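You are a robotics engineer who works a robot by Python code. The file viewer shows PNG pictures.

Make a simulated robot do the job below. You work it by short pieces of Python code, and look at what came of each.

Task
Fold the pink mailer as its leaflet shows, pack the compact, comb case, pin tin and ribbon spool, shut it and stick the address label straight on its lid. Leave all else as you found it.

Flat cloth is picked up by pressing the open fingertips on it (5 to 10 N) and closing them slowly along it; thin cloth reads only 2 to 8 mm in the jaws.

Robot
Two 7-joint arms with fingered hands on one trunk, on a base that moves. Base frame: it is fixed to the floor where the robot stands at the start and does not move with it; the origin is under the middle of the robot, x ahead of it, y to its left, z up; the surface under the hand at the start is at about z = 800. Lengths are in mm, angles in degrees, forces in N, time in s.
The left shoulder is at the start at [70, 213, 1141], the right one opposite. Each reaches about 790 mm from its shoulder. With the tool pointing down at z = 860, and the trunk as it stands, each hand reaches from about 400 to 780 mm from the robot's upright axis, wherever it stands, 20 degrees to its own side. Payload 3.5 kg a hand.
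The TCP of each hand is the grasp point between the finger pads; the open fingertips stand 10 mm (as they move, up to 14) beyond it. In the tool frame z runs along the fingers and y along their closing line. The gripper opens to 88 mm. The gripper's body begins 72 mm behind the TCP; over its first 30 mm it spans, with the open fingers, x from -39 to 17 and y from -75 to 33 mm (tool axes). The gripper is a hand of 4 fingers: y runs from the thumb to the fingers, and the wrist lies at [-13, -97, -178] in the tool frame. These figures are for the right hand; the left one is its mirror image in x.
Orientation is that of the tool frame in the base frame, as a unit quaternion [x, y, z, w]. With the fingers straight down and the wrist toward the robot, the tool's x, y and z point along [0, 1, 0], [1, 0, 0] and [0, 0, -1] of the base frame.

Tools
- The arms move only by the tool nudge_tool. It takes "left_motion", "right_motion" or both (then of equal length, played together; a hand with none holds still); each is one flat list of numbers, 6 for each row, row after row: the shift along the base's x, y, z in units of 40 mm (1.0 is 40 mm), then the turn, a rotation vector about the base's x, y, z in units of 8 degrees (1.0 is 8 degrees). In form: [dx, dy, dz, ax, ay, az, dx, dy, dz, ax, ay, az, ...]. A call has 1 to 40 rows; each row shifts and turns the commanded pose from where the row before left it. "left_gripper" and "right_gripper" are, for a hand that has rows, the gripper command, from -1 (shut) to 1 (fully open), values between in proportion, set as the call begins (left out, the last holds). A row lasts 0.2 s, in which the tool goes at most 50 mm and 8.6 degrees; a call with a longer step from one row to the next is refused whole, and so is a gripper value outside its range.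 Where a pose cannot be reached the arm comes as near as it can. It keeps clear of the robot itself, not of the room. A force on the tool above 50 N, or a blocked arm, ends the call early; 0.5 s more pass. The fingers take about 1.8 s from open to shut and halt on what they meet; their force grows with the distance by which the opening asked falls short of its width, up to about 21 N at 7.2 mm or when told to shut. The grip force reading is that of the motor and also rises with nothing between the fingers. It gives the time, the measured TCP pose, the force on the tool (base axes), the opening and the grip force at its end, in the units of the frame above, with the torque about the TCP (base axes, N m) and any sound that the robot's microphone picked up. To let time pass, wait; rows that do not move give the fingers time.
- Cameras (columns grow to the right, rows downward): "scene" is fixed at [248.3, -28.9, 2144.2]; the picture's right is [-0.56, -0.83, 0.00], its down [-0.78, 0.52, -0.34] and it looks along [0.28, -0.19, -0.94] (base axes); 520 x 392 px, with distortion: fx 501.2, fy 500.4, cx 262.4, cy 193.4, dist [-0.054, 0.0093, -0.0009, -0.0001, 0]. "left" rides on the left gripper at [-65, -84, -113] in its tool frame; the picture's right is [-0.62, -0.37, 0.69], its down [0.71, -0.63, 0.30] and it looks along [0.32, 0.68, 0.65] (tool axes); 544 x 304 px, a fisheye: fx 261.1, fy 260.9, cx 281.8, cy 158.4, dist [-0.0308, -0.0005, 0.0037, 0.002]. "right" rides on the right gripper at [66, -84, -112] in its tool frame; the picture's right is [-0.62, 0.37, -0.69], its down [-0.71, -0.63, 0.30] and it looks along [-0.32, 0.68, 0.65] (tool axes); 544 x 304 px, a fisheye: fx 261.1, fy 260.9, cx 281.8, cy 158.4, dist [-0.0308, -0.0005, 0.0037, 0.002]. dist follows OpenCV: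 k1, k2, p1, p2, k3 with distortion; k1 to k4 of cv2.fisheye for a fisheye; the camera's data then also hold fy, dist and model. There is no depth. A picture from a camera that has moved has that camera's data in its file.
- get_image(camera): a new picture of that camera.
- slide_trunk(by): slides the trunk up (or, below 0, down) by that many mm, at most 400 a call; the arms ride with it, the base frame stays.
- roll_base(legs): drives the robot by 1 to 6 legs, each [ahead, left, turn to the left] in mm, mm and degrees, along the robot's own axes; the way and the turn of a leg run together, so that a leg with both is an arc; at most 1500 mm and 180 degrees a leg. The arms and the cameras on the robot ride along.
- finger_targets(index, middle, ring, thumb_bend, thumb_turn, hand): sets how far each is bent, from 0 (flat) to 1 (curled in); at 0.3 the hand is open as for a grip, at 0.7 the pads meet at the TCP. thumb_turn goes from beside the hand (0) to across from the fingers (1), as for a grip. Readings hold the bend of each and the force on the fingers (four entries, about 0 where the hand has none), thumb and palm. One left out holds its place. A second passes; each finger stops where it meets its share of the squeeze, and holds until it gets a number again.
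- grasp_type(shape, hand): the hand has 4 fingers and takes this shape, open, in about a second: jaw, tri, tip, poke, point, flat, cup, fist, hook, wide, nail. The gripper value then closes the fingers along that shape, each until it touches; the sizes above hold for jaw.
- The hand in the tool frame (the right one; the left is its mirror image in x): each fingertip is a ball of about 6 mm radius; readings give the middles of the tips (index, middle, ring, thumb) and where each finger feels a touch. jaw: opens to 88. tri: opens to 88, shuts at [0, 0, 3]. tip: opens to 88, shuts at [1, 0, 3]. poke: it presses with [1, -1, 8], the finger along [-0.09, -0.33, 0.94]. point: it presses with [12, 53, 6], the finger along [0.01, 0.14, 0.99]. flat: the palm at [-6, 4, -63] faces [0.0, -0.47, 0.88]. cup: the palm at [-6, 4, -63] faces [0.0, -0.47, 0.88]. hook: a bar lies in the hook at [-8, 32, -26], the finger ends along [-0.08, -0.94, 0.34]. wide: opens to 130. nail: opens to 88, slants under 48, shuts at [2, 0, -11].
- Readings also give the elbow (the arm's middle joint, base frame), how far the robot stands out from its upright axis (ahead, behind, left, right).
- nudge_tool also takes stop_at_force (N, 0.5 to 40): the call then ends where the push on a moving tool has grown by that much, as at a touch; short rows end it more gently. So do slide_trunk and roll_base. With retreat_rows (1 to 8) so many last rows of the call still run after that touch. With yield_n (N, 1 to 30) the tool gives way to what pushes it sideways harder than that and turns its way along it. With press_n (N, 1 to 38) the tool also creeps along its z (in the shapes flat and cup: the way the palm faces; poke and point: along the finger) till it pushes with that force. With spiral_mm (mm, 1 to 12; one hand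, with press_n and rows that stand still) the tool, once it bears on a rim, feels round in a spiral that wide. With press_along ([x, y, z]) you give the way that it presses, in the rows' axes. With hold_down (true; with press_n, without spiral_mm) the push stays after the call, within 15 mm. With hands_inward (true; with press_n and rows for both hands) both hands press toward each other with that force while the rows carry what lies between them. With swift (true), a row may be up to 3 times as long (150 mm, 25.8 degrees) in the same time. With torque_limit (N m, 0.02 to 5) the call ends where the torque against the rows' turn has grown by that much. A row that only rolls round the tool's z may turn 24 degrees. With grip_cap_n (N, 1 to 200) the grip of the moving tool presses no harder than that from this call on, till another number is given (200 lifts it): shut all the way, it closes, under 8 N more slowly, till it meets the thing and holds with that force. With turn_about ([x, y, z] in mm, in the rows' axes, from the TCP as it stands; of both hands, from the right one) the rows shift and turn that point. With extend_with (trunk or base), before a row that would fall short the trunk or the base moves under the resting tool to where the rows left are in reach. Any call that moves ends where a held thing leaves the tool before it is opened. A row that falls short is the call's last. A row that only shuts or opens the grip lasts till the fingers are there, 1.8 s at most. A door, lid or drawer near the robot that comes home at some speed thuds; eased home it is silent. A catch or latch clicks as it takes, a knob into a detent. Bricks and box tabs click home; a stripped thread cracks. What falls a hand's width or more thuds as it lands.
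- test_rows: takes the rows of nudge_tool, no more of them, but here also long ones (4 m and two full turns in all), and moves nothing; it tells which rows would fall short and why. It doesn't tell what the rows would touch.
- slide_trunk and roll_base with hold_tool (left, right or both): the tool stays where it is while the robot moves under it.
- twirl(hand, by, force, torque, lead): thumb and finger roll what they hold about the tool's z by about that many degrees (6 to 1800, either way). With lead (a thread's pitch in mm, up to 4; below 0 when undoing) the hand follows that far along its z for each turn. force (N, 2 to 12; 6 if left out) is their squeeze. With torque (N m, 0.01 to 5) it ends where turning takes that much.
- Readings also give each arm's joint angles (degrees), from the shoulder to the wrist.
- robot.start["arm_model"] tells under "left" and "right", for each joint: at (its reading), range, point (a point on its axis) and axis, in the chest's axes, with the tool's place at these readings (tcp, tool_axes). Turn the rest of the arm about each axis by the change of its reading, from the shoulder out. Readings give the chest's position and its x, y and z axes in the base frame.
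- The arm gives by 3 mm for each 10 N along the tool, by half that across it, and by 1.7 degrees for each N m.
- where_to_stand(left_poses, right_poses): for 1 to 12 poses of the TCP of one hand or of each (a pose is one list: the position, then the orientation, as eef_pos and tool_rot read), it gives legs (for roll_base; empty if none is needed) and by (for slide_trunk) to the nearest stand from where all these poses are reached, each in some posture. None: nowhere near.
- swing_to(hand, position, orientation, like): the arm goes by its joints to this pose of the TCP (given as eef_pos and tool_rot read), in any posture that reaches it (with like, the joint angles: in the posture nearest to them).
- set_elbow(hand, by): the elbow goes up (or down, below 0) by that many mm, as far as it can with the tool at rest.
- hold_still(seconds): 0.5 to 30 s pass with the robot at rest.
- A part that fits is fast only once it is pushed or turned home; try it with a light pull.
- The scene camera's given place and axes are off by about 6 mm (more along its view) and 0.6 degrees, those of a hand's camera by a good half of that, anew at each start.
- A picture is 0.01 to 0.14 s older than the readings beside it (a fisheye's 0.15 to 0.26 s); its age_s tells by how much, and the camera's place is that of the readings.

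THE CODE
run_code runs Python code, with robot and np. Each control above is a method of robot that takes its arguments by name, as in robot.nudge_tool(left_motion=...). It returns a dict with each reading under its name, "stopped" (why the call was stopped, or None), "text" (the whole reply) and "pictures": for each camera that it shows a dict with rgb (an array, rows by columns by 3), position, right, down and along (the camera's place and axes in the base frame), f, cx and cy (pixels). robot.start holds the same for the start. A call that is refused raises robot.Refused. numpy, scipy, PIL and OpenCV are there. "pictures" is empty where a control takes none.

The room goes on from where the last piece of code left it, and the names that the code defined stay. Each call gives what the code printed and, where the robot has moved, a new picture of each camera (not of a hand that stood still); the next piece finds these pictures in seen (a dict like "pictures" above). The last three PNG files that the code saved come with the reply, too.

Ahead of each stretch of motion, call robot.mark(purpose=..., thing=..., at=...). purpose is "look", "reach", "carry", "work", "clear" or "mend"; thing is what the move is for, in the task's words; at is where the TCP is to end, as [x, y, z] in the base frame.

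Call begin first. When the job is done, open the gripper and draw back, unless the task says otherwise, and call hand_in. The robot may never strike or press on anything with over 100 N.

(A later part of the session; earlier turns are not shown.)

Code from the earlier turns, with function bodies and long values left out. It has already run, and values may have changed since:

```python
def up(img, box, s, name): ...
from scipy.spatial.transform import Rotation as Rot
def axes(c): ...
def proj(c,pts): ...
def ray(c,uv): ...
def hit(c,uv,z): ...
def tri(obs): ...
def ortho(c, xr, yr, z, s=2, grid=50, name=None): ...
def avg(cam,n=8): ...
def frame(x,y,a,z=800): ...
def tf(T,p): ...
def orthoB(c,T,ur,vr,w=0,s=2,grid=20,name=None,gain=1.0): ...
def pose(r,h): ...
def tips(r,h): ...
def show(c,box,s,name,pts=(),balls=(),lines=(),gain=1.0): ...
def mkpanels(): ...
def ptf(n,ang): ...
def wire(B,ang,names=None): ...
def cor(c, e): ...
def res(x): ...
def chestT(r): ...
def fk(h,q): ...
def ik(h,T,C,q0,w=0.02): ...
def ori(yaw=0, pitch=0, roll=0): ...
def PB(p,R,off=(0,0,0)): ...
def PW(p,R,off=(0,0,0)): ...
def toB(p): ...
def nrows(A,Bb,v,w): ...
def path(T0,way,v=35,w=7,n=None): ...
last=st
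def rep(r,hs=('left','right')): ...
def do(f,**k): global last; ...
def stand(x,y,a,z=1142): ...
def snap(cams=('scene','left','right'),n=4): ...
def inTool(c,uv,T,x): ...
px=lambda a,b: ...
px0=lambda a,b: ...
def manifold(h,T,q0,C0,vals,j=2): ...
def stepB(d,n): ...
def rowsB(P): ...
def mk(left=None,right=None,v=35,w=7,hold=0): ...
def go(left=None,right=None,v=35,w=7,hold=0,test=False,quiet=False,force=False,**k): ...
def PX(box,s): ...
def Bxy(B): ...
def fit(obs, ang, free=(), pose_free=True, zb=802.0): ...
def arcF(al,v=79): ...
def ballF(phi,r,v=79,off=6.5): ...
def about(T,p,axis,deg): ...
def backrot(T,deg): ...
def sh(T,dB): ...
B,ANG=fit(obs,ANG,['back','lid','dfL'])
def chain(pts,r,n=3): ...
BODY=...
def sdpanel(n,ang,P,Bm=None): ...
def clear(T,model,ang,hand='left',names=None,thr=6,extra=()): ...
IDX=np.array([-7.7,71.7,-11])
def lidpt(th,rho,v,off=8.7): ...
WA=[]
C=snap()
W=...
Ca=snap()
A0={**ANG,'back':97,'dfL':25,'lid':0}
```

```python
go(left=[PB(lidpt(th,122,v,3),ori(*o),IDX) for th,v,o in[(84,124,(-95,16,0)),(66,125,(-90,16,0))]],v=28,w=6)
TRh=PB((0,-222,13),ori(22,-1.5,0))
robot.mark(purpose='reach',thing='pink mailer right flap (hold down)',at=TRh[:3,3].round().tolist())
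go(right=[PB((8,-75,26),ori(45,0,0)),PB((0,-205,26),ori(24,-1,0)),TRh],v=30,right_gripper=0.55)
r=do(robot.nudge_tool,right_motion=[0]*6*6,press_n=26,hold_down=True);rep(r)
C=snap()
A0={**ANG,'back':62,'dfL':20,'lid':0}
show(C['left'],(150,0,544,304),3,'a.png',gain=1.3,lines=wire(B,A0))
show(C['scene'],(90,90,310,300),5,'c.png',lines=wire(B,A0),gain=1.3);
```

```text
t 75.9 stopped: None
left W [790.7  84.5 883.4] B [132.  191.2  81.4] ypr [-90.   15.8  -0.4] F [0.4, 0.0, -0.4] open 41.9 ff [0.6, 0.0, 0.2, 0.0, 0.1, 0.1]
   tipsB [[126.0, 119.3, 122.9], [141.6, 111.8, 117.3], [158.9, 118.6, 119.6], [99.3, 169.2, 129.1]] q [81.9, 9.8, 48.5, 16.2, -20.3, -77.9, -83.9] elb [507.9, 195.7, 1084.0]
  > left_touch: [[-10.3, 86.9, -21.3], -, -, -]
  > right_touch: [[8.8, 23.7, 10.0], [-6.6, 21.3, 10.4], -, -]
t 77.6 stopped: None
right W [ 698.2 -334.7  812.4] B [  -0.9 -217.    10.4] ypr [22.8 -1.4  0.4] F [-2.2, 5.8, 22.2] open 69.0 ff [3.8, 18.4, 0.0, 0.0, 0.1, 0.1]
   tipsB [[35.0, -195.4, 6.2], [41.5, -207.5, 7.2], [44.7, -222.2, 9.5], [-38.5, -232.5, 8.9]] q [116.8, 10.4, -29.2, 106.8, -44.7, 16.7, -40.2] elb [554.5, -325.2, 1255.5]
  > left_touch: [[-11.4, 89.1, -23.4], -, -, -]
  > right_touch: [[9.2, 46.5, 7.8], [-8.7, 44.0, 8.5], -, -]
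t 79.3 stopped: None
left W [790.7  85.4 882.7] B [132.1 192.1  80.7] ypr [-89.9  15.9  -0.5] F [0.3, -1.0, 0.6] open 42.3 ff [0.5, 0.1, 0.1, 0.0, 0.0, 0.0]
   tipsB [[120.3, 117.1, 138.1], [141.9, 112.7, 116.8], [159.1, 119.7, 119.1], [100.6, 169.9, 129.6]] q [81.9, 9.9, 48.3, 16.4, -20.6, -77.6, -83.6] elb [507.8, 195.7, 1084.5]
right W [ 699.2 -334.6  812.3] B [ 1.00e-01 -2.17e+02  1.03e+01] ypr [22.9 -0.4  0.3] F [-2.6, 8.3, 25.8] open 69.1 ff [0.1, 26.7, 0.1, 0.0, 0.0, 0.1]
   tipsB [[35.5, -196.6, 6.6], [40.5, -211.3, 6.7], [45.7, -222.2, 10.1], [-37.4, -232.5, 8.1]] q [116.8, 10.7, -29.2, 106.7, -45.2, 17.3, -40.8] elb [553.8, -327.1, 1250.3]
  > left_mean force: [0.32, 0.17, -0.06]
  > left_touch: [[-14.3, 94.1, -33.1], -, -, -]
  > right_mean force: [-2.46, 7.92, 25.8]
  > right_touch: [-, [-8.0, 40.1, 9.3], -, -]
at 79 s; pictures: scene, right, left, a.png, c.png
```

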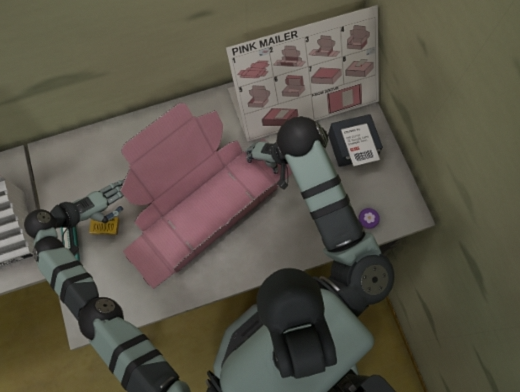

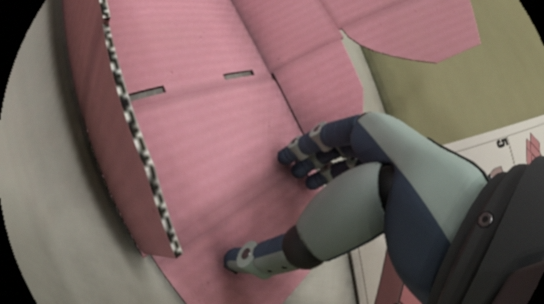

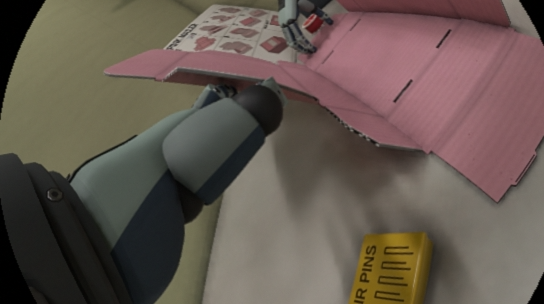

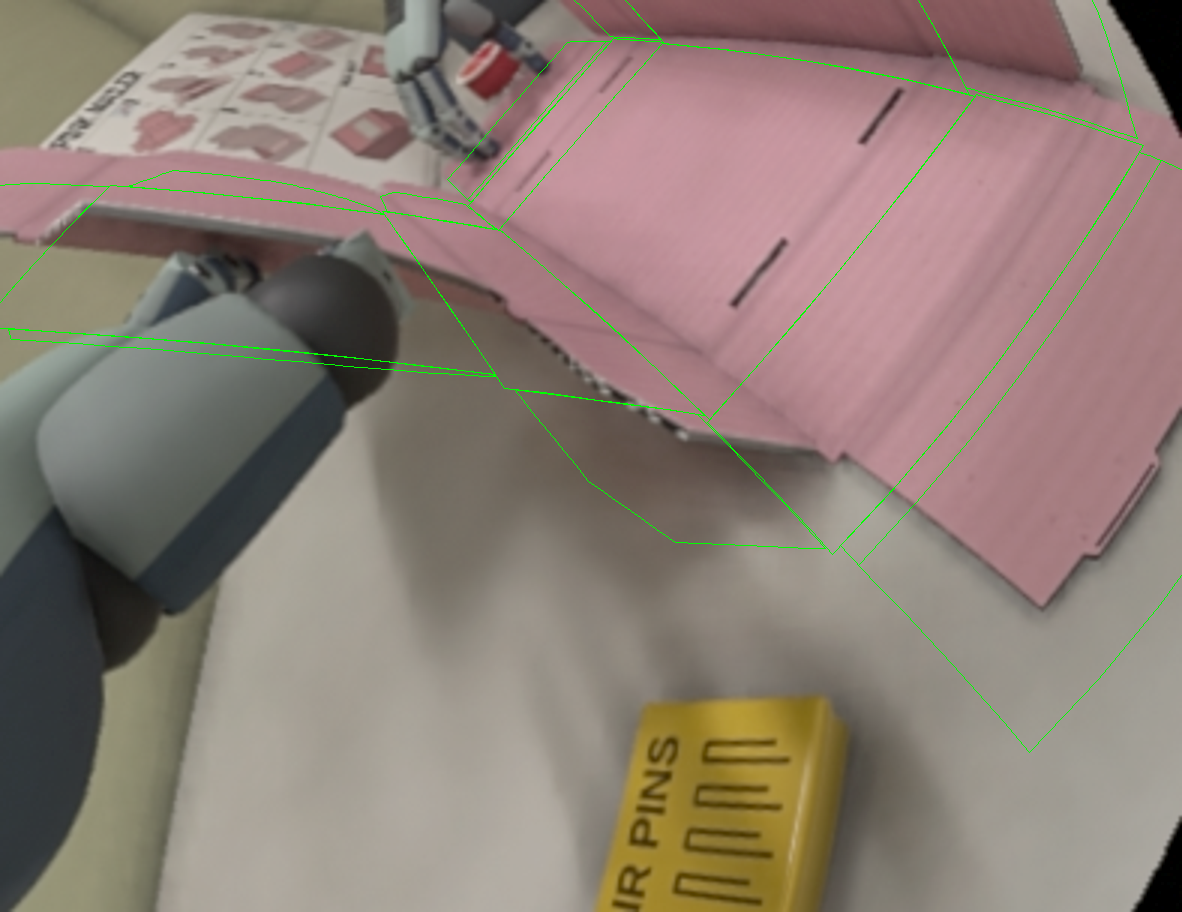

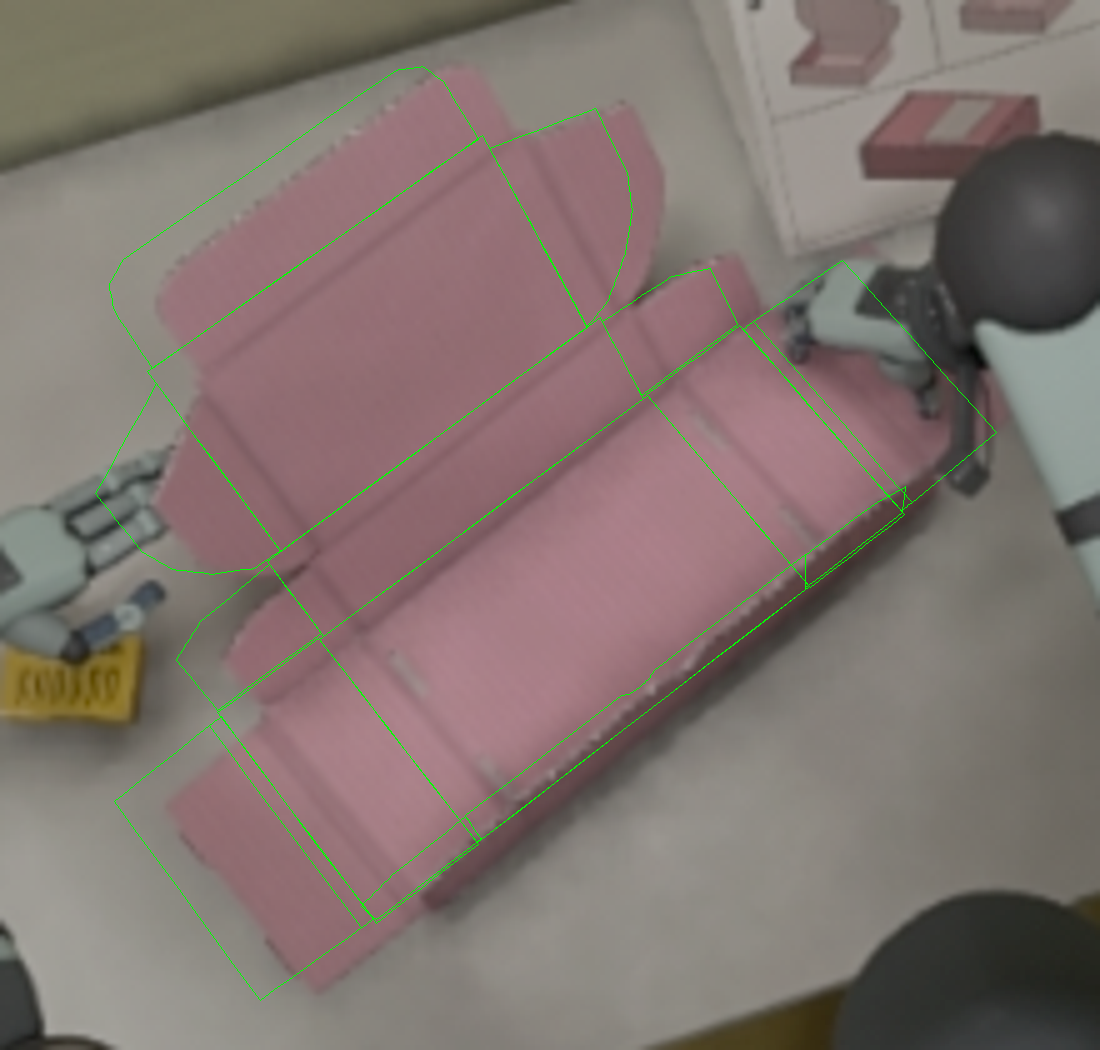

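```python
pl=PX((150,0),3);ps=PX((90,90),5);Lc,Rc,S=C['left'],C['right'],C['scene']
obs=[(S,ps(166,806),'siL',(70.5,259.5)),(S,ps(318,992),'siL',(-70.5,259.5)),(S,ps(408,673),'base',(39.8,110.6)),(S,ps(708,430),'base',(39.8,-110.6)),(S,ps(795,520),'base',(-39.8,-110.6)),(S,ps(316,549),'lid',(143.5,105)),(S,ps(615,317),'lid',(143.5,-105)),(S,ps(620,99),'dfR',(262,-166)),(S,ps(156,505),'dfL',(262,166)),(S,ps(515,140),'lid',(289,-104)),
(Lc,pl(1043,606),'siL',(70.5,259.5)),(Lc,pl(760,272),'base',(39.8,110.6)),(Lc,pl(881,116),'base',(-39.8,110.6)),(Lc,pl(688,431),'beL',(125,185)),(Lc,pl(88,204),'dfL',(262,166)),(Lc,pl(503,298),'lid',(144,105))]
B,ANG=fit(obs,A0,['back','lid','dfL'])
rep(last);print(last['left_fingertips'],last['left_bend'])
show(Rc,(0,0,544,304),2,'a.png',gain=1.3,lines=wire(B,ANG))
show(S,(220,110,330,200),8,'b.png',gain=1.4,lines=wire(B,ANG));
```

```text
pose [ 672.1 -143.7    8.5] {'back': 64.2, 'lid': 1.4, 'dfL': 18.9} res [ 0.4  0.2  1.6  1.1  0.8 -0.   0.3 -0.8  1.2  0.5  2.   0.3  0.9 -0.8
  1.8 -0.2 -1.2  0.5  1.  -1.5 -0.6  0.3 -0.   0.7 -0.   0.3  1.7 -0.7
 -2.3 -0.6  1.3  2.8]
t 79.3 stopped: None
left W [790.7  85.4 882.7] B [151.1 209.   80.7] ypr [-92.8  15.9  -0.5] F [0.3, -1.0, 0.6] open 42.3 ff [0.5, 0.1, 0.1, 0.0, 0.0, 0.0]
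   tipsB [[135.6, 134.7, 138.1], [156.9, 129.3, 116.8], [174.4, 135.3, 119.1], [118.5, 188.5, 129.6]] q [81.9, 9.9, 48.3, 16.4, -20.6, -77.6, -83.6] elb [507.8, 195.7, 1084.5]
right W [ 699.2 -334.6  812.3] B [  -1.5 -192.8   10.3] ypr [20.  -0.4  0.3] F [-2.6, 8.3, 25.8] open 69.1 ff [0.1, 26.7, 0.1, 0.0, 0.0, 0.1]
   tipsB [[34.9, -174.2, 6.6], [39.2, -189.2, 6.7], [43.8, -200.3, 10.1], [-39.8, -206.4, 8.1]] q [116.8, 10.7, -29.2, 106.7, -45.2, 17.3, -40.8] elb [553.8, -327.1, 1250.3]
  > left_mean force: [0.32, 0.17, -0.06]
  > left_touch: [[-14.3, 94.1, -33.1], -, -, -]
  > right_mean force: [-2.46, 7.92, 25.8]
  > right_touch: [-, [-8.0, 40.1, 9.3], -, -]
[[-12.2, 87.8, -34.6], [9.5, 86.2, -13.1], [26.7, 80.2, -17.3], [-31.9, 34.6, -40.8]] [0.0, 0.03, 0.02, 0.97, 0.07]
at 79 s; pictures: a.png, b.png
```

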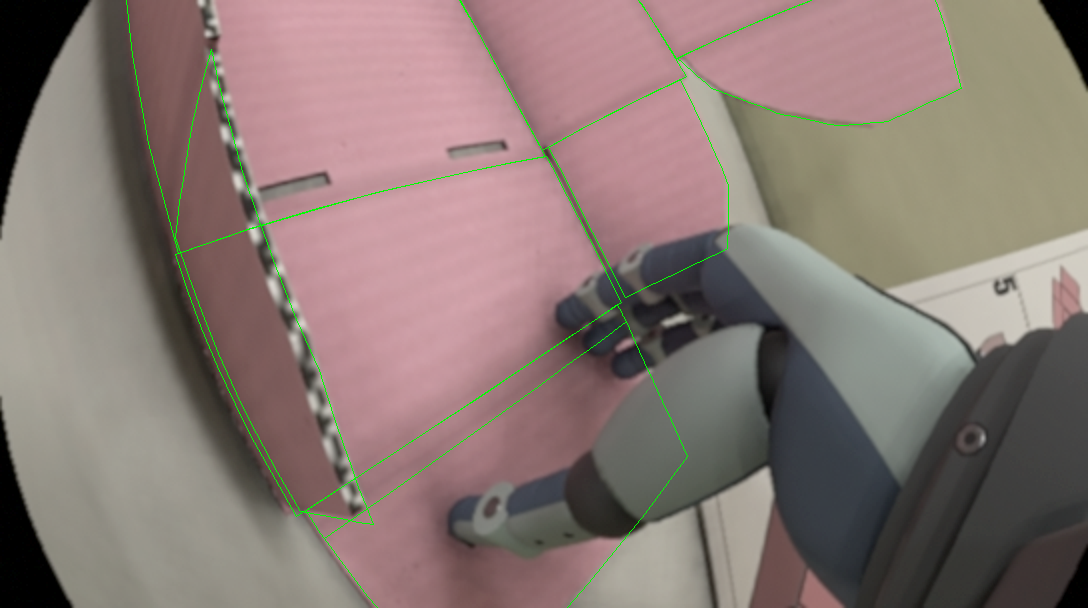

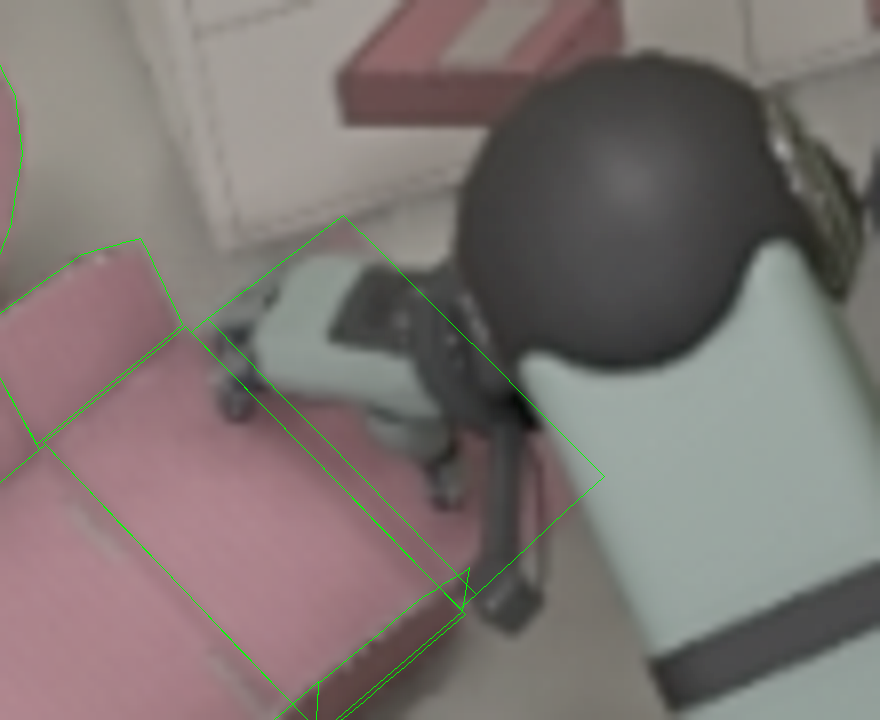

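```python
def cmd(h):
    T=pose(last,h);F=np.array(last[h+'_ft_force'],float);z=T[:3,2]
    if np.linalg.norm(F)>2.5:
        T[:3,3]-=0.15*F+0.15*(F@z)*z
        T[:3,:3]=Rot.from_rotvec(-np.radians(1.7)*np.array(last[h+'_moment'])).as_matrix()@T[:3,:3]
    return T
def mk(left=None,right=None,v=35,w=7,hold=0):
    W={h:(x if isinstance(x,list) else [x]) for h,x in(('left',left),('right',right)) if x is not None}
    n=max(len(path(cmd(h),W[h],v,w)) for h in W)
    return {h+'_motion':np.r_[path(cmd(h),W[h],v,w,n),np.zeros((hold,6))].ravel().round(5).tolist() for h in W},list(W),n
robot.mark(purpose='mend',thing='pink mailer',at=tf(B,[-35,-190,10]).round().tolist())
go(right=[PB((-1.5,-193,20),ori(20,-1,0)),PB((-2,-221,20),ori(15,-2,2)),PB((-2,-223,12),ori(15,-2,2))],v=10)
r=do(robot.nudge_tool,right_motion=[0]*6*4,press_n=10);rep(r,['right'])
```

```text
t 81.0 stopped: None
right W [ 701.4 -369.4  813.8] B [  -4.5 -227.6   11.8] ypr [15.  -2.5  1.5] F [-0.7, 1.2, 10.6] open 68.1 ff [0.0, 10.6, 0.0, 0.1, 0.0, 0.0]
   tipsB [[33.2, -212.2, 6.8], [34.5, -226.2, 8.2], [39.9, -238.9, 9.7], [-43.8, -237.8, 11.1]] q [117.6, 13.9, -31.6, 105.0, -44.3, 14.0, -37.6] elb [550.6, -345.9, 1254.9]
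  > left_touch: [[-17.0, 94.3, -39.0], -, -, -]
  > right_touch: [-, [-11.1, 38.8, 9.0], -, -]
t 82.1 stopped: None
right W [ 699.8 -370.2  814.5] B [  -6.2 -228.1   12.5] ypr [15.  -2.5  1.5] F [-2.1, 2.0, 10.9] open 68.7 ff [0.1, 10.9, 0.0, 0.0, 0.0, 0.0]
   tipsB [[31.5, -212.7, 7.5], [33.4, -226.6, 7.5], [38.2, -239.5, 10.4], [-45.5, -238.3, 11.8]] q [117.7, 14.0, -31.7, 105.3, -44.5, 14.1, -37.8] elb [549.1, -346.4, 1252.9]
  > left_mean force: [0.32, 0.0, 0.06]
  > right_mean force: [-2.15, 0.48, 11.3]
  > right_touch: [-, [-11.5, 39.9, 9.6], -, -]
at 82 s; pictures: scene, right
```

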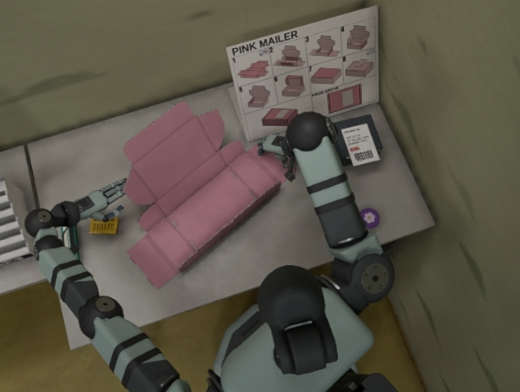

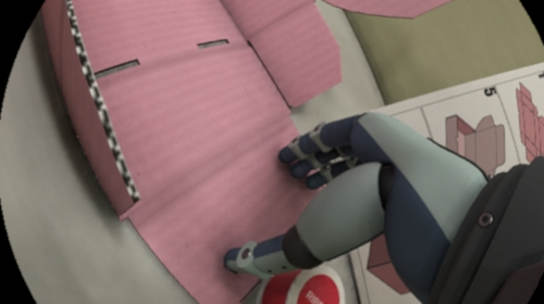

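```python
TRK={}
def cmd(h):
    T=pose(last,h);F=np.array(last[h+'_ft_force'],float)
    return TRK[h].copy() if (np.linalg.norm(F)>2.0 and h in TRK) else T
def nudge(**k):
    st0={h:cmd(h) for h in('left','right') if h+'_motion' in k}
    r=do(robot.nudge_tool,**k)
    for h,T in st0.items():
        for row in np.array(k[h+'_motion']).reshape(-1,6):
            T[:3,3]+=40*row[:3];T[:3,:3]=Rot.from_rotvec(np.radians(8*row[3:])).as_matrix()@T[:3,:3]
        M=pose(last,h);F=np.array(last[h+'_ft_force'],float)
        if r['stopped'] or 'out of reach' in r['text']: T=M;T[:3,3]-=0.25*F
        elif 'press_n' in k:
            a=np.array(k.get('press_along',M[:3,2]),float);T[:3,3]+=a*(a@(M[:3,3]-0.3*F-T[:3,3]))
        TRK[h]=T
    return r
def go(left=None,right=None,v=35,w=7,hold=0,test=False,quiet=False,force=False,**k):
    a,hs,n=mk(left,right,v,w,hold)
    t=robot.test_rows(**a)['text']
    if test: print(n,t.split('\n')[0] if 'every row' in t else t);return
    if 'every row is in reach' not in t and not force: raise RuntimeError(t)
    r=nudge(**a,**k)
    if not quiet: rep(r,hs)
    return r
T=pose(last,'right');T[2,3]-=3.3;TRK['right']=T
w0=toB(T[:3,3])[2]
go(right=[PB((-7,-227,w0-2),ori(15,1.5,1.5)),PB((-42,-192,w0-2),ori(15,1.5,1.5))],v=8,w=2,press_n=12)
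r=nudge(right_motion=[0]*6*4,press_n=25,hold_down=True);rep(r);print(r['left_fingertips'])
C=snap()
B1=B.copy();B=B@frame(-33,33,0,0)
show(C['scene'],(90,90,320,310),5,'c.png',lines=wire(B,ANG),gain=1.3)
show(C['left'],(150,0,544,304),3,'a.png',gain=1.3,lines=wire(B,ANG));
```

```text
t 84.4 stopped: None
right W [ 661.8 -342.4  812. ] B [ -39.6 -195.    10. ] ypr [15.2  0.4  1.3] F [2.8, -2.0, 9.7] open 67.2 ff [0.1, 2.7, 0.0, 0.0, 6.8, 0.0]
   tipsB [[-4.7, -179.6, 6.5], [-0.7, -194.9, 7.0], [4.8, -206.3, 9.9], [-73.2, -207.6, 6.8]] q [119.0, 13.4, -30.3, 117.4, -47.4, 24.2, -46.4] elb [548.0, -342.6, 1262.8]
  > right_touch: [-, [-11.1, 39.0, 10.3], -, [-1.8, -40.1, 8.8]]
t 85.4 stopped: None
left W [791.7  83.7 880.1] B [151.9 207.2  78.1] ypr [-92.8  15.9  -0.5] F [0.3, 0.3, 0.1] open 35.0 ff [0.2, 0.0, 0.0, 0.1, 0.1, 0.0]
   tipsB [[134.0, 138.5, 132.3], [157.6, 127.4, 114.2], [175.2, 133.5, 116.5], [119.2, 186.7, 124.6]] q [82.0, 10.0, 48.3, 16.6, -20.9, -77.6, -83.4] elb [506.1, 191.7, 1085.8]
right W [ 662.7 -341.1  812.6] B [ -38.6 -193.9   10.6] ypr [14.9  0.4  1.1] F [4.6, -2.4, 23.2] open 65.2 ff [0.0, 6.2, 0.0, 0.0, 17.5, 0.0]
   tipsB [[-1.0, -179.1, 8.2], [0.4, -193.9, 7.7], [5.9, -205.3, 10.6], [-73.9, -206.8, 7.7]] q [118.7, 13.2, -30.1, 117.0, -47.0, 24.3, -45.8] elb [551.0, -343.5, 1259.0]
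  > left_mean force: [0.2, 0.33, 0.01]
  > right_mean force: [4.12, -2.05, 20.58]
  > right_touch: [-, [-11.3, 38.0, 8.7], -, [-0.4, -42.7, 9.1]]
[[-14.8, 81.6, -33.0], [9.5, 86.2, -13.1], [26.7, 80.2, -17.3], [-32.0, 33.9, -38.5]]
at 85 s; pictures: scene, right, left, c.png, a.png
```

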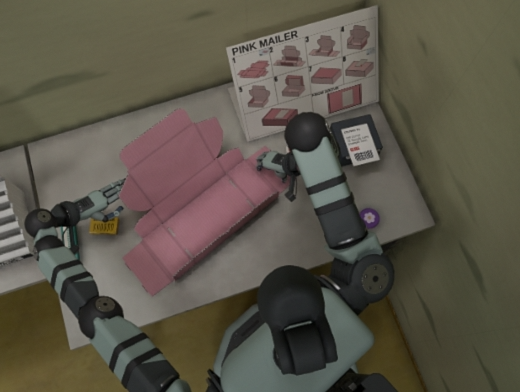

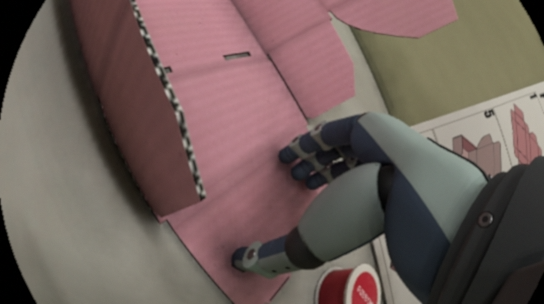

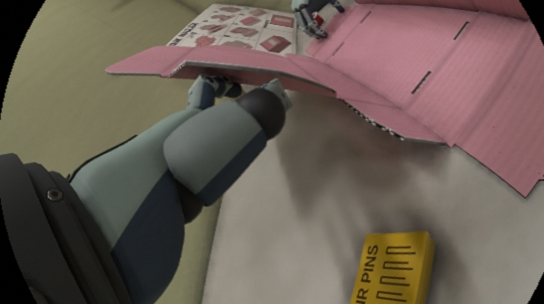

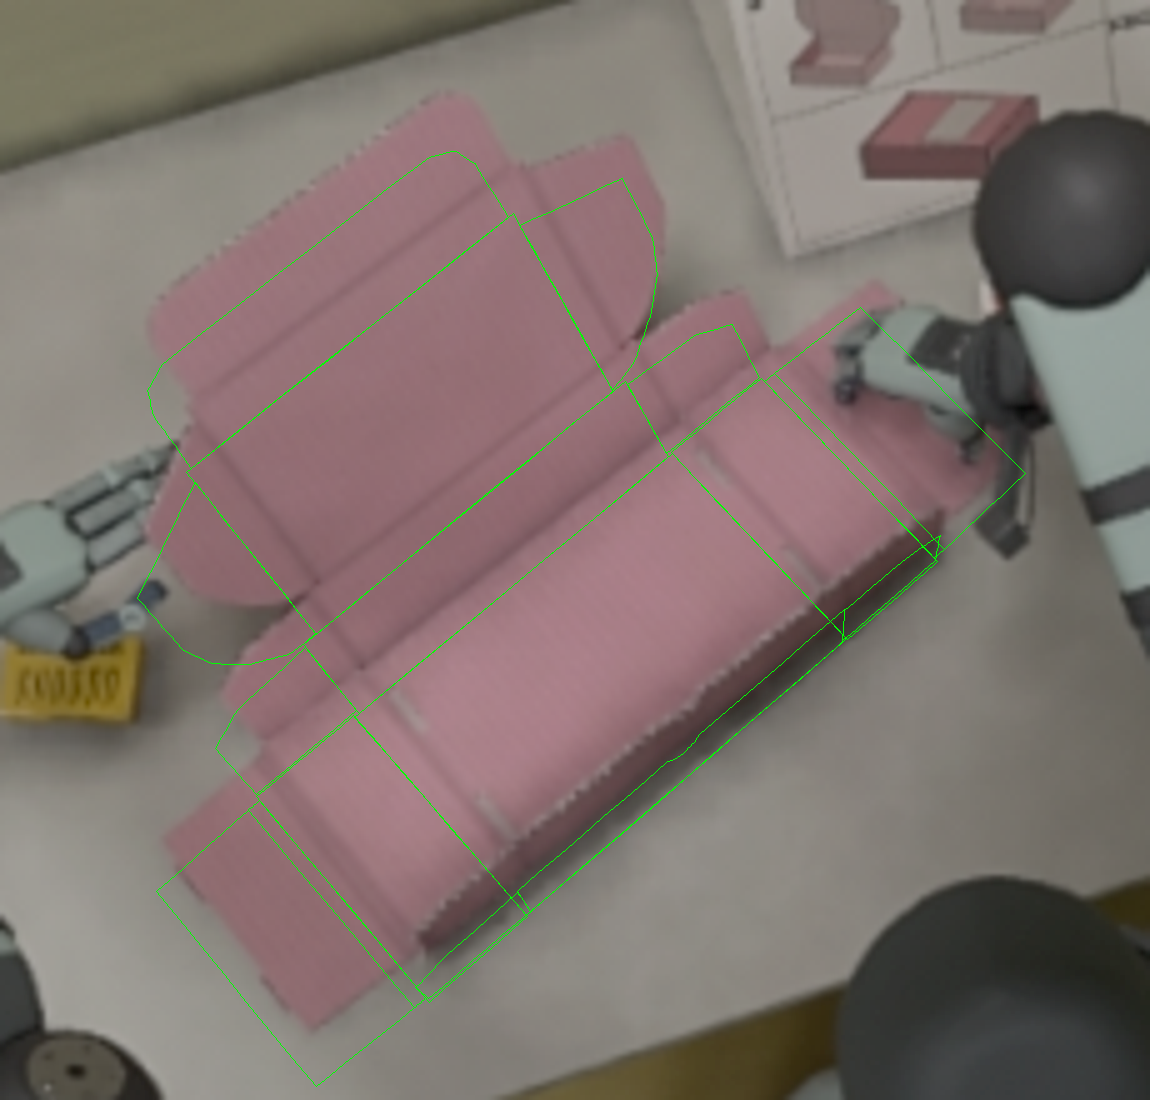

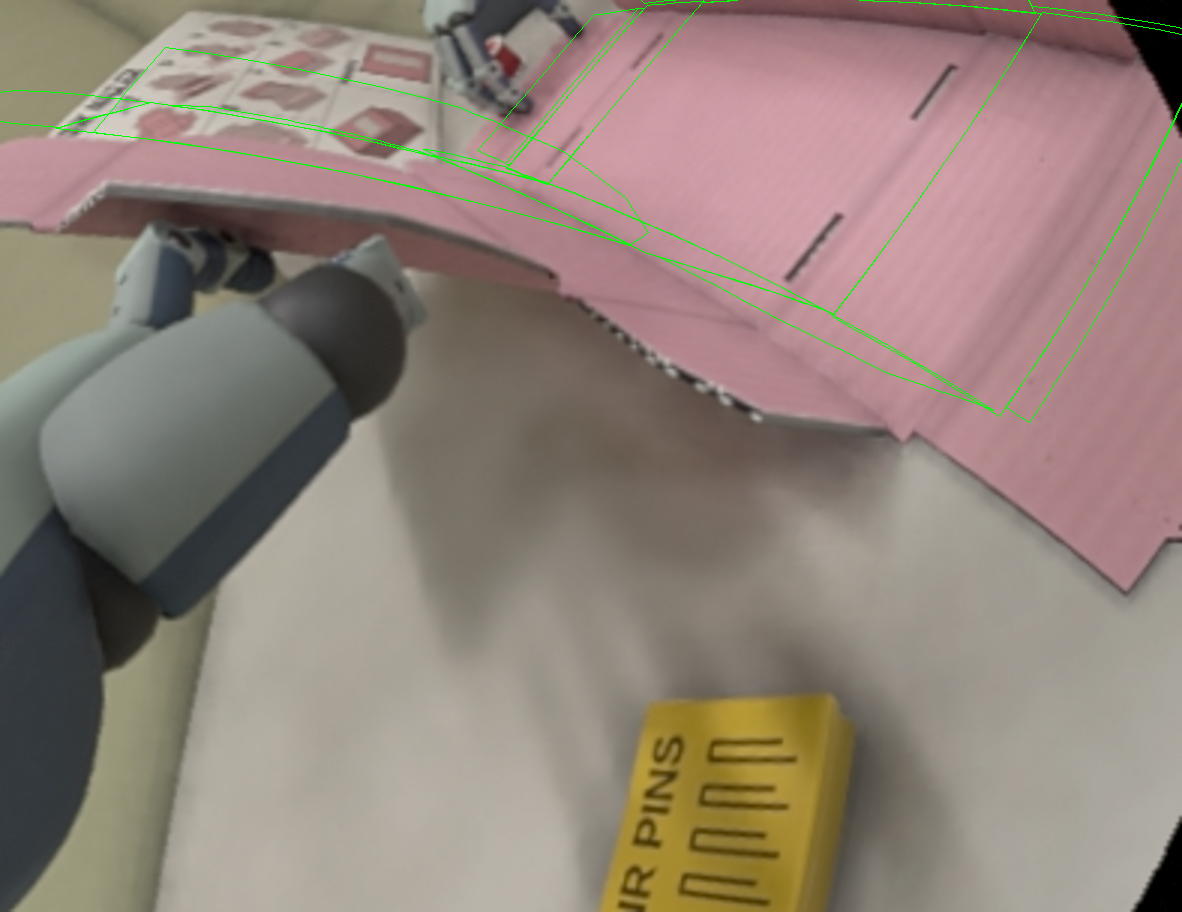

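```python
pl=PX((150,0),3);ps=PX((90,90),5);Lc,Rc,S=C['left'],C['right'],C['scene']
obs=[(S,ps(162,841),'siL',(70.5,259.5)),(S,ps(314,1031),'siL',(-70.5,259.5)),(S,ps(409,711),'base',(39.8,110.6)),(S,ps(711,468),'base',(39.8,-110.6)),(S,ps(315,581),'lid',(143.5,105)),(S,ps(622,345),'lid',(143.5,-105)),(S,ps(625,133),'dfR',(262,-166)),(S,ps(144,533),'dfL',(262,166)),(S,ps(513,166),'lid',(289,-104)),(S,ps(875,282),'siR',(70.5,-259.5)),
(Lc,pl(1127,592),'siL',(70.5,259.5)),(Lc,pl(814,246),'base',(39.8,110.6)),(Lc,pl(935,92),'base',(-39.8,110.6)),(Lc,pl(760,414),'beL',(125,185)),(Lc,pl(108,184),'dfL',(262,166)),(Lc,pl(556,273),'lid',(144,105))]
B,ANG=fit(obs,ANG,['back','lid','dfL'])
rep(last)
show(Rc,(0,0,544,304),2,'a.png',gain=1.3,lines=wire(B,ANG))
def jawmodel(op,tipsT=None):
    # rough jaw hand (left-hand coordinates) at an opening in mm
    y=op/2+6;f=(88-op)/88
    m={}
    for n,x,dz in(('index',-5,0),('middle',9,0),('ring',23,-3)):
        m[n]=chain([(x,27,-53),(x,41-14*f,-28+3*f+dz),(x,46-32*f,-10.4+2*f+dz),(x,y,2.5+dz)],6.5)
    m['thumb']=chain([(0,-33+8*f,-34),(0,-43+28*f,-13),(0,-y,1.5)],7)+chain([(-2,-24,-80),(0,-31+6*f,-48)],14)
    return {**m,**BODY}
for th in(90,110,125,135,140): print(th,clear(pose(last,'right'),jawmodel(66),{**ANG,'back':th},'right',names=['back','lid','beR','dfR','tuck'],thr=15))
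```

```text
pose [ 651.4 -131.6    7.1] {'back': 61.6, 'lid': 0.5, 'dfL': 20.1} res [ 0.1 -0.3  0.4  1.   0.3 -0.2  0.9 -0.1  1.8  0.5  0.5  1.1  1.1 -0.2
 -0.5 -0.1  1.  -0.5  0.2 -1.1 -1.1  0.1  0.4  0.7 -0.1  0.1  2.  -1.5
 -1.5 -0.3  0.3  3.3]
t 85.4 stopped: None
left W [791.7  83.7 880.1] B [165.9 196.2  78.1] ypr [-91.4  15.9  -0.5] F [0.3, 0.3, 0.1] open 35.0 ff [0.2, 0.0, 0.0, 0.1, 0.1, 0.0]
   tipsB [[149.7, 127.2, 132.3], [173.6, 116.7, 114.2], [191.0, 123.1, 116.5], [133.7, 175.0, 124.6]] q [82.0, 10.0, 48.3, 16.6, -20.9, -77.6, -83.4] elb [506.1, 191.7, 1085.8]
right W [ 662.7 -341.1  812.6] B [ -14.8 -209.3   10.6] ypr [16.3  0.4  1.1] F [4.6, -2.4, 23.2] open 65.2 ff [0.0, 6.2, 0.0, 0.0, 17.5, 0.0]
   tipsB [[22.4, -193.7, 8.2], [24.1, -208.4, 7.7], [29.9, -219.7, 10.6], [-49.8, -223.1, 7.7]] q [118.7, 13.2, -30.1, 117.0, -47.0, 24.3, -45.8] elb [551.0, -343.5, 1259.0]
  > left_mean force: [0.2, 0.33, 0.01]
  > right_mean force: [4.12, -2.05, 20.58]
  > right_touch: [-, [-11.3, 38.0, 8.7], -, [-0.4, -42.7, 9.1]]
90 ['index/table:3', 'middle/table:3', 'ring/table:6', 'thumb/table:3']
110 ['index/table:3', 'middle/table:3', 'ring/table:6', 'thumb/table:3']
125 ['index/table:3', 'middle/table:3', 'ring/table:6', 'thumb/table:3']
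135 ['index/table:3', 'middle/table:3', 'ring/table:6', 'thumb/table:3']
140 ['index/beR:14i', 'index/table:3', 'middle/table:3', 'ring/table:6', 'thumb/table:3']
at 85 s; pictures: a.png
```

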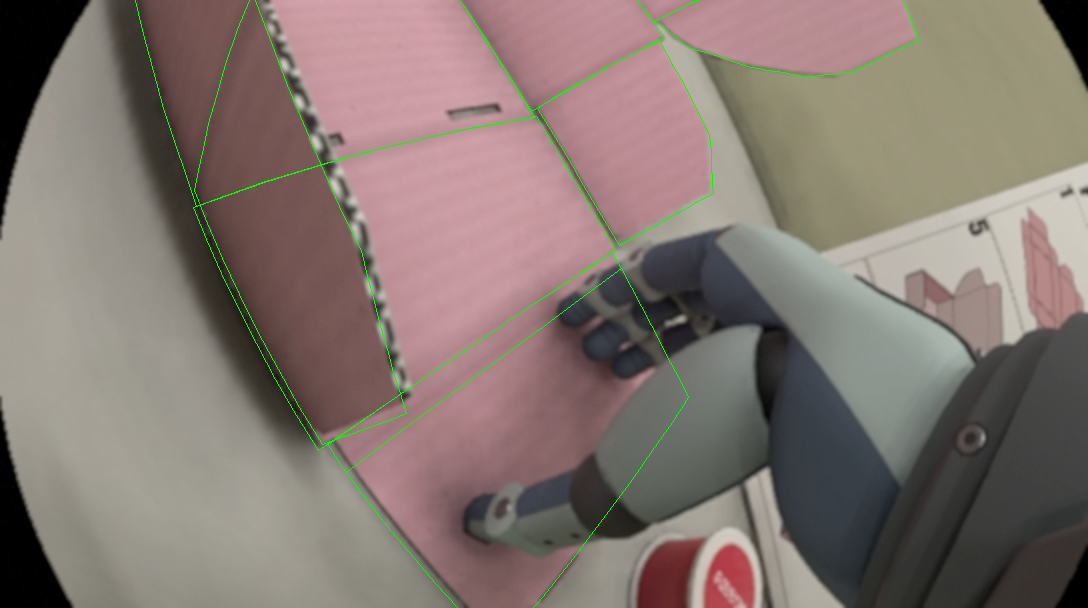

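```python
IDX=np.array([-13,82,-30.])
W=[PB(lidpt(th,rho,v,3),ori(*o),IDX) for th,rho,v,o in[(68,148,124,(-92,16,0)),(85,140,122,(-95,16,0)),(102,135,122,(-98,18,0)),(120,135,122,(-100,20,0))]]
robot.mark(purpose='work',thing='pink mailer back wall',at=PB(lidpt(135,135,122,3),ori(-100,22,0),IDX)[:3,3].round().tolist())
go(left=W,v=22,w=5,hold=1);rep(last,['right']);print(last['left_fingertips'])
C=snap()
A0={**ANG,'back':118,'dfL':25,'lid':0}
show(C['left'],(150,0,544,304),3,'a.png',gain=1.3,lines=wire(B,A0))
show(C['right'],(0,0,544,304),2,'b.png',gain=1.3,lines=wire(B,A0))
show(C['scene'],(90,90,320,310),5,'c.png',lines=wire(B,A0),gain=1.3);
```

```text
t 88.0 stopped: None
left W [660.8  56.9 869. ] B [ 32.7 185.9  67. ] ypr [-100.3   19.9    0.3] F [0.2, 1.8, 0.9] open 30.7 ff [1.6, 0.1, 0.0, 0.0, 0.0, 0.1]
   tipsB [[5.9, 128.2, 120.9], [28.2, 108.9, 108.8], [46.4, 112.8, 110.8], [-1.4, 173.7, 113.9]] q [105.7, 19.5, 13.4, 75.7, -49.2, -43.8, -81.3] elb [485.9, 254.5, 1195.4]
  > left_touch: [[-20.0, 80.0, -26.3], -, -, -]
  > right_touch: [-, [-11.1, 37.1, 8.7], -, [-1.1, -43.0, 8.9]]
t 88.0 stopped: None
right W [ 661.8 -339.9  811.7] B [ -15.6 -208.     9.7] ypr [16.4  0.4  1.1] F [3.7, -0.6, 25.5] open 65.1 ff [0.1, 7.4, 0.1, 0.1, 18.0, 0.0]
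   tipsB [[21.6, -192.2, 7.3], [22.1, -206.6, 7.4], [29.2, -218.2, 9.7], [-50.5, -221.8, 7.4]] q [118.6, 13.2, -30.0, 116.8, -47.0, 24.2, -45.8] elb [550.3, -341.4, 1262.2]
  > left_touch: [[-20.0, 80.0, -26.3], -, -, -]
  > right_touch: [-, [-11.1, 37.1, 8.7], -, [-1.1, -43.0, 8.9]]
[[-15.8, 76.3, -29.8], [9.5, 86.2, -13.1], [26.7, 80.2, -17.3], [-31.1, 33.0, -38.1]]
at 88 s; pictures: scene, left, a.png, b.png, c.png
```

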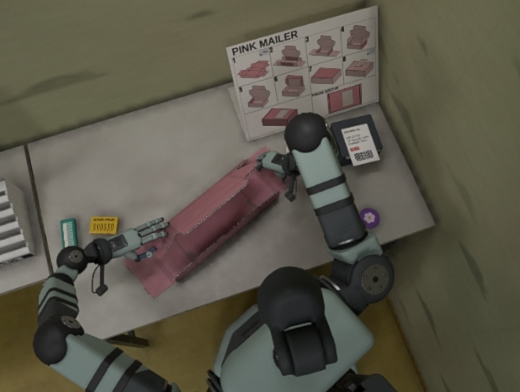

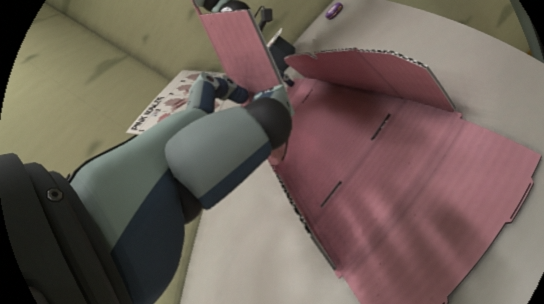

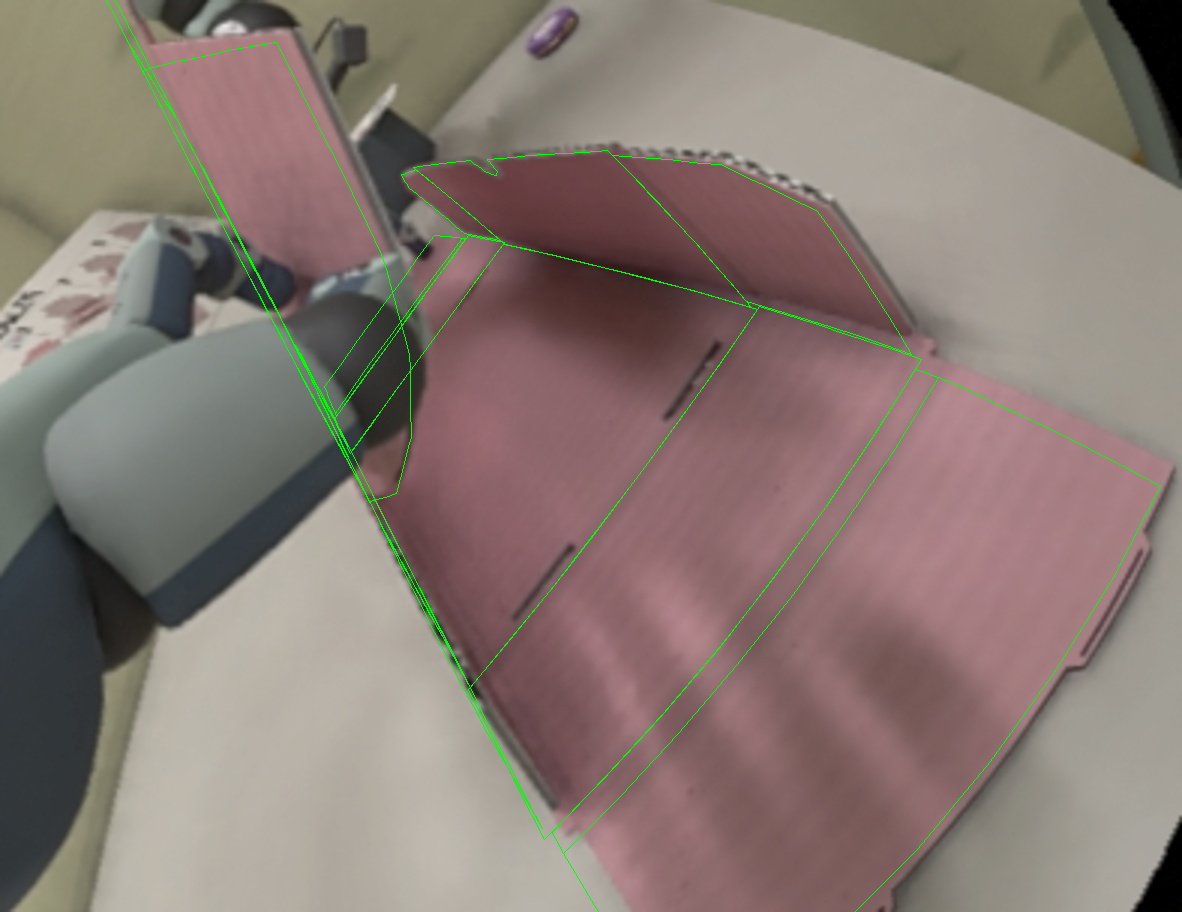

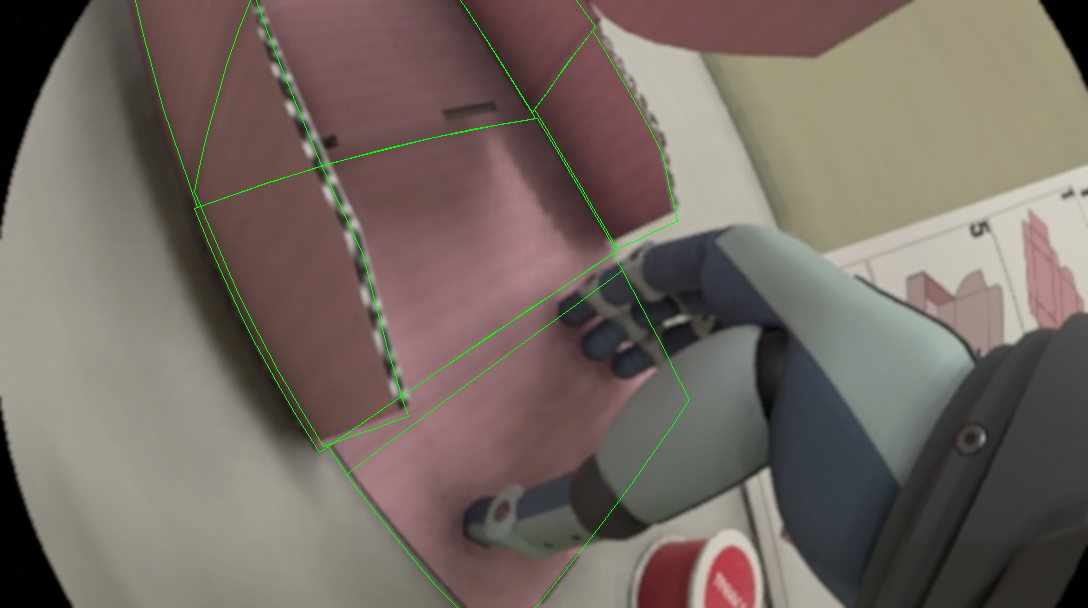

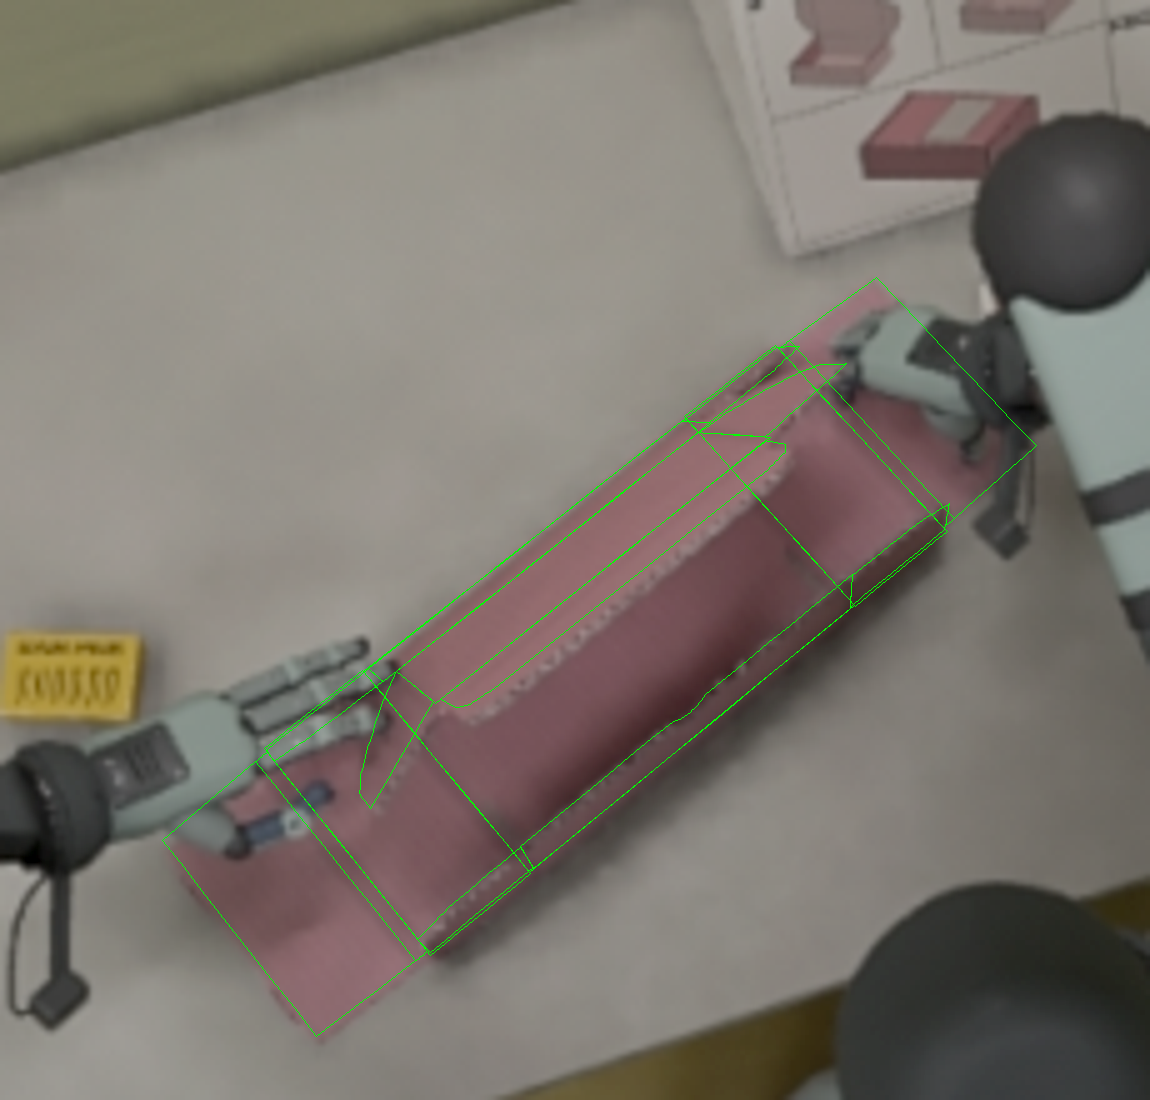

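```python
B=B@frame(-2,0,0.5,0)
W=[PB(lidpt(th,rho,v,3),ori(*o),IDX) for th,rho,v,o in[(128,135,121,(-101,21,0)),(137,135,120,(-102,22,0))]]
go(left=W,v=16,w=5,hold=3);print(last['left_fingertips'])
Ca=snap()
A0={**ANG,'back':135,'dfL':25,'lid':0}
show(Ca['left'],(150,0,544,304),3,'a.png',gain=1.3,lines=wire(B,A0))
show(Ca['right'],(0,0,544,304),2,'b.png',gain=1.3,lines=wire(B,A0))
```

```text
t 89.7 stopped: None
left W [629.9  45.9 843.8] B [  4.2 178.8  41.8] ypr [-102.    22.3    0.3] F [1.9, 0.4, 0.8] open 28.0 ff [0.9, 0.6, 0.0, 0.0, 0.1, 0.0]
   tipsB [[-24.1, 127.3, 95.8], [-3.1, 103.7, 86.2], [16.2, 107.1, 88.3], [-29.8, 169.5, 89.4]] q [104.0, 19.3, 10.8, 81.1, -50.9, -39.7, -86.6] elb [485.8, 253.9, 1184.0]
  > left_mean force: [1.01, 0.86, 1.61]
  > left_touch: [[-21.1, 76.7, -24.6], [4.7, 85.3, -9.8], -, -]
  > right_mean force: [3.0, -0.47, 25.34]
  > right_touch: [-, [-10.5, 36.6, 8.9], -, [-2.0, -44.1, 9.5]]
[[-16.9, 72.5, -28.8], [8.5, 86.2, -12.7], [26.7, 80.2, -17.3], [-31.1, 33.0, -38.1]]
at 90 s; pictures: scene, left, a.png, b.png
```

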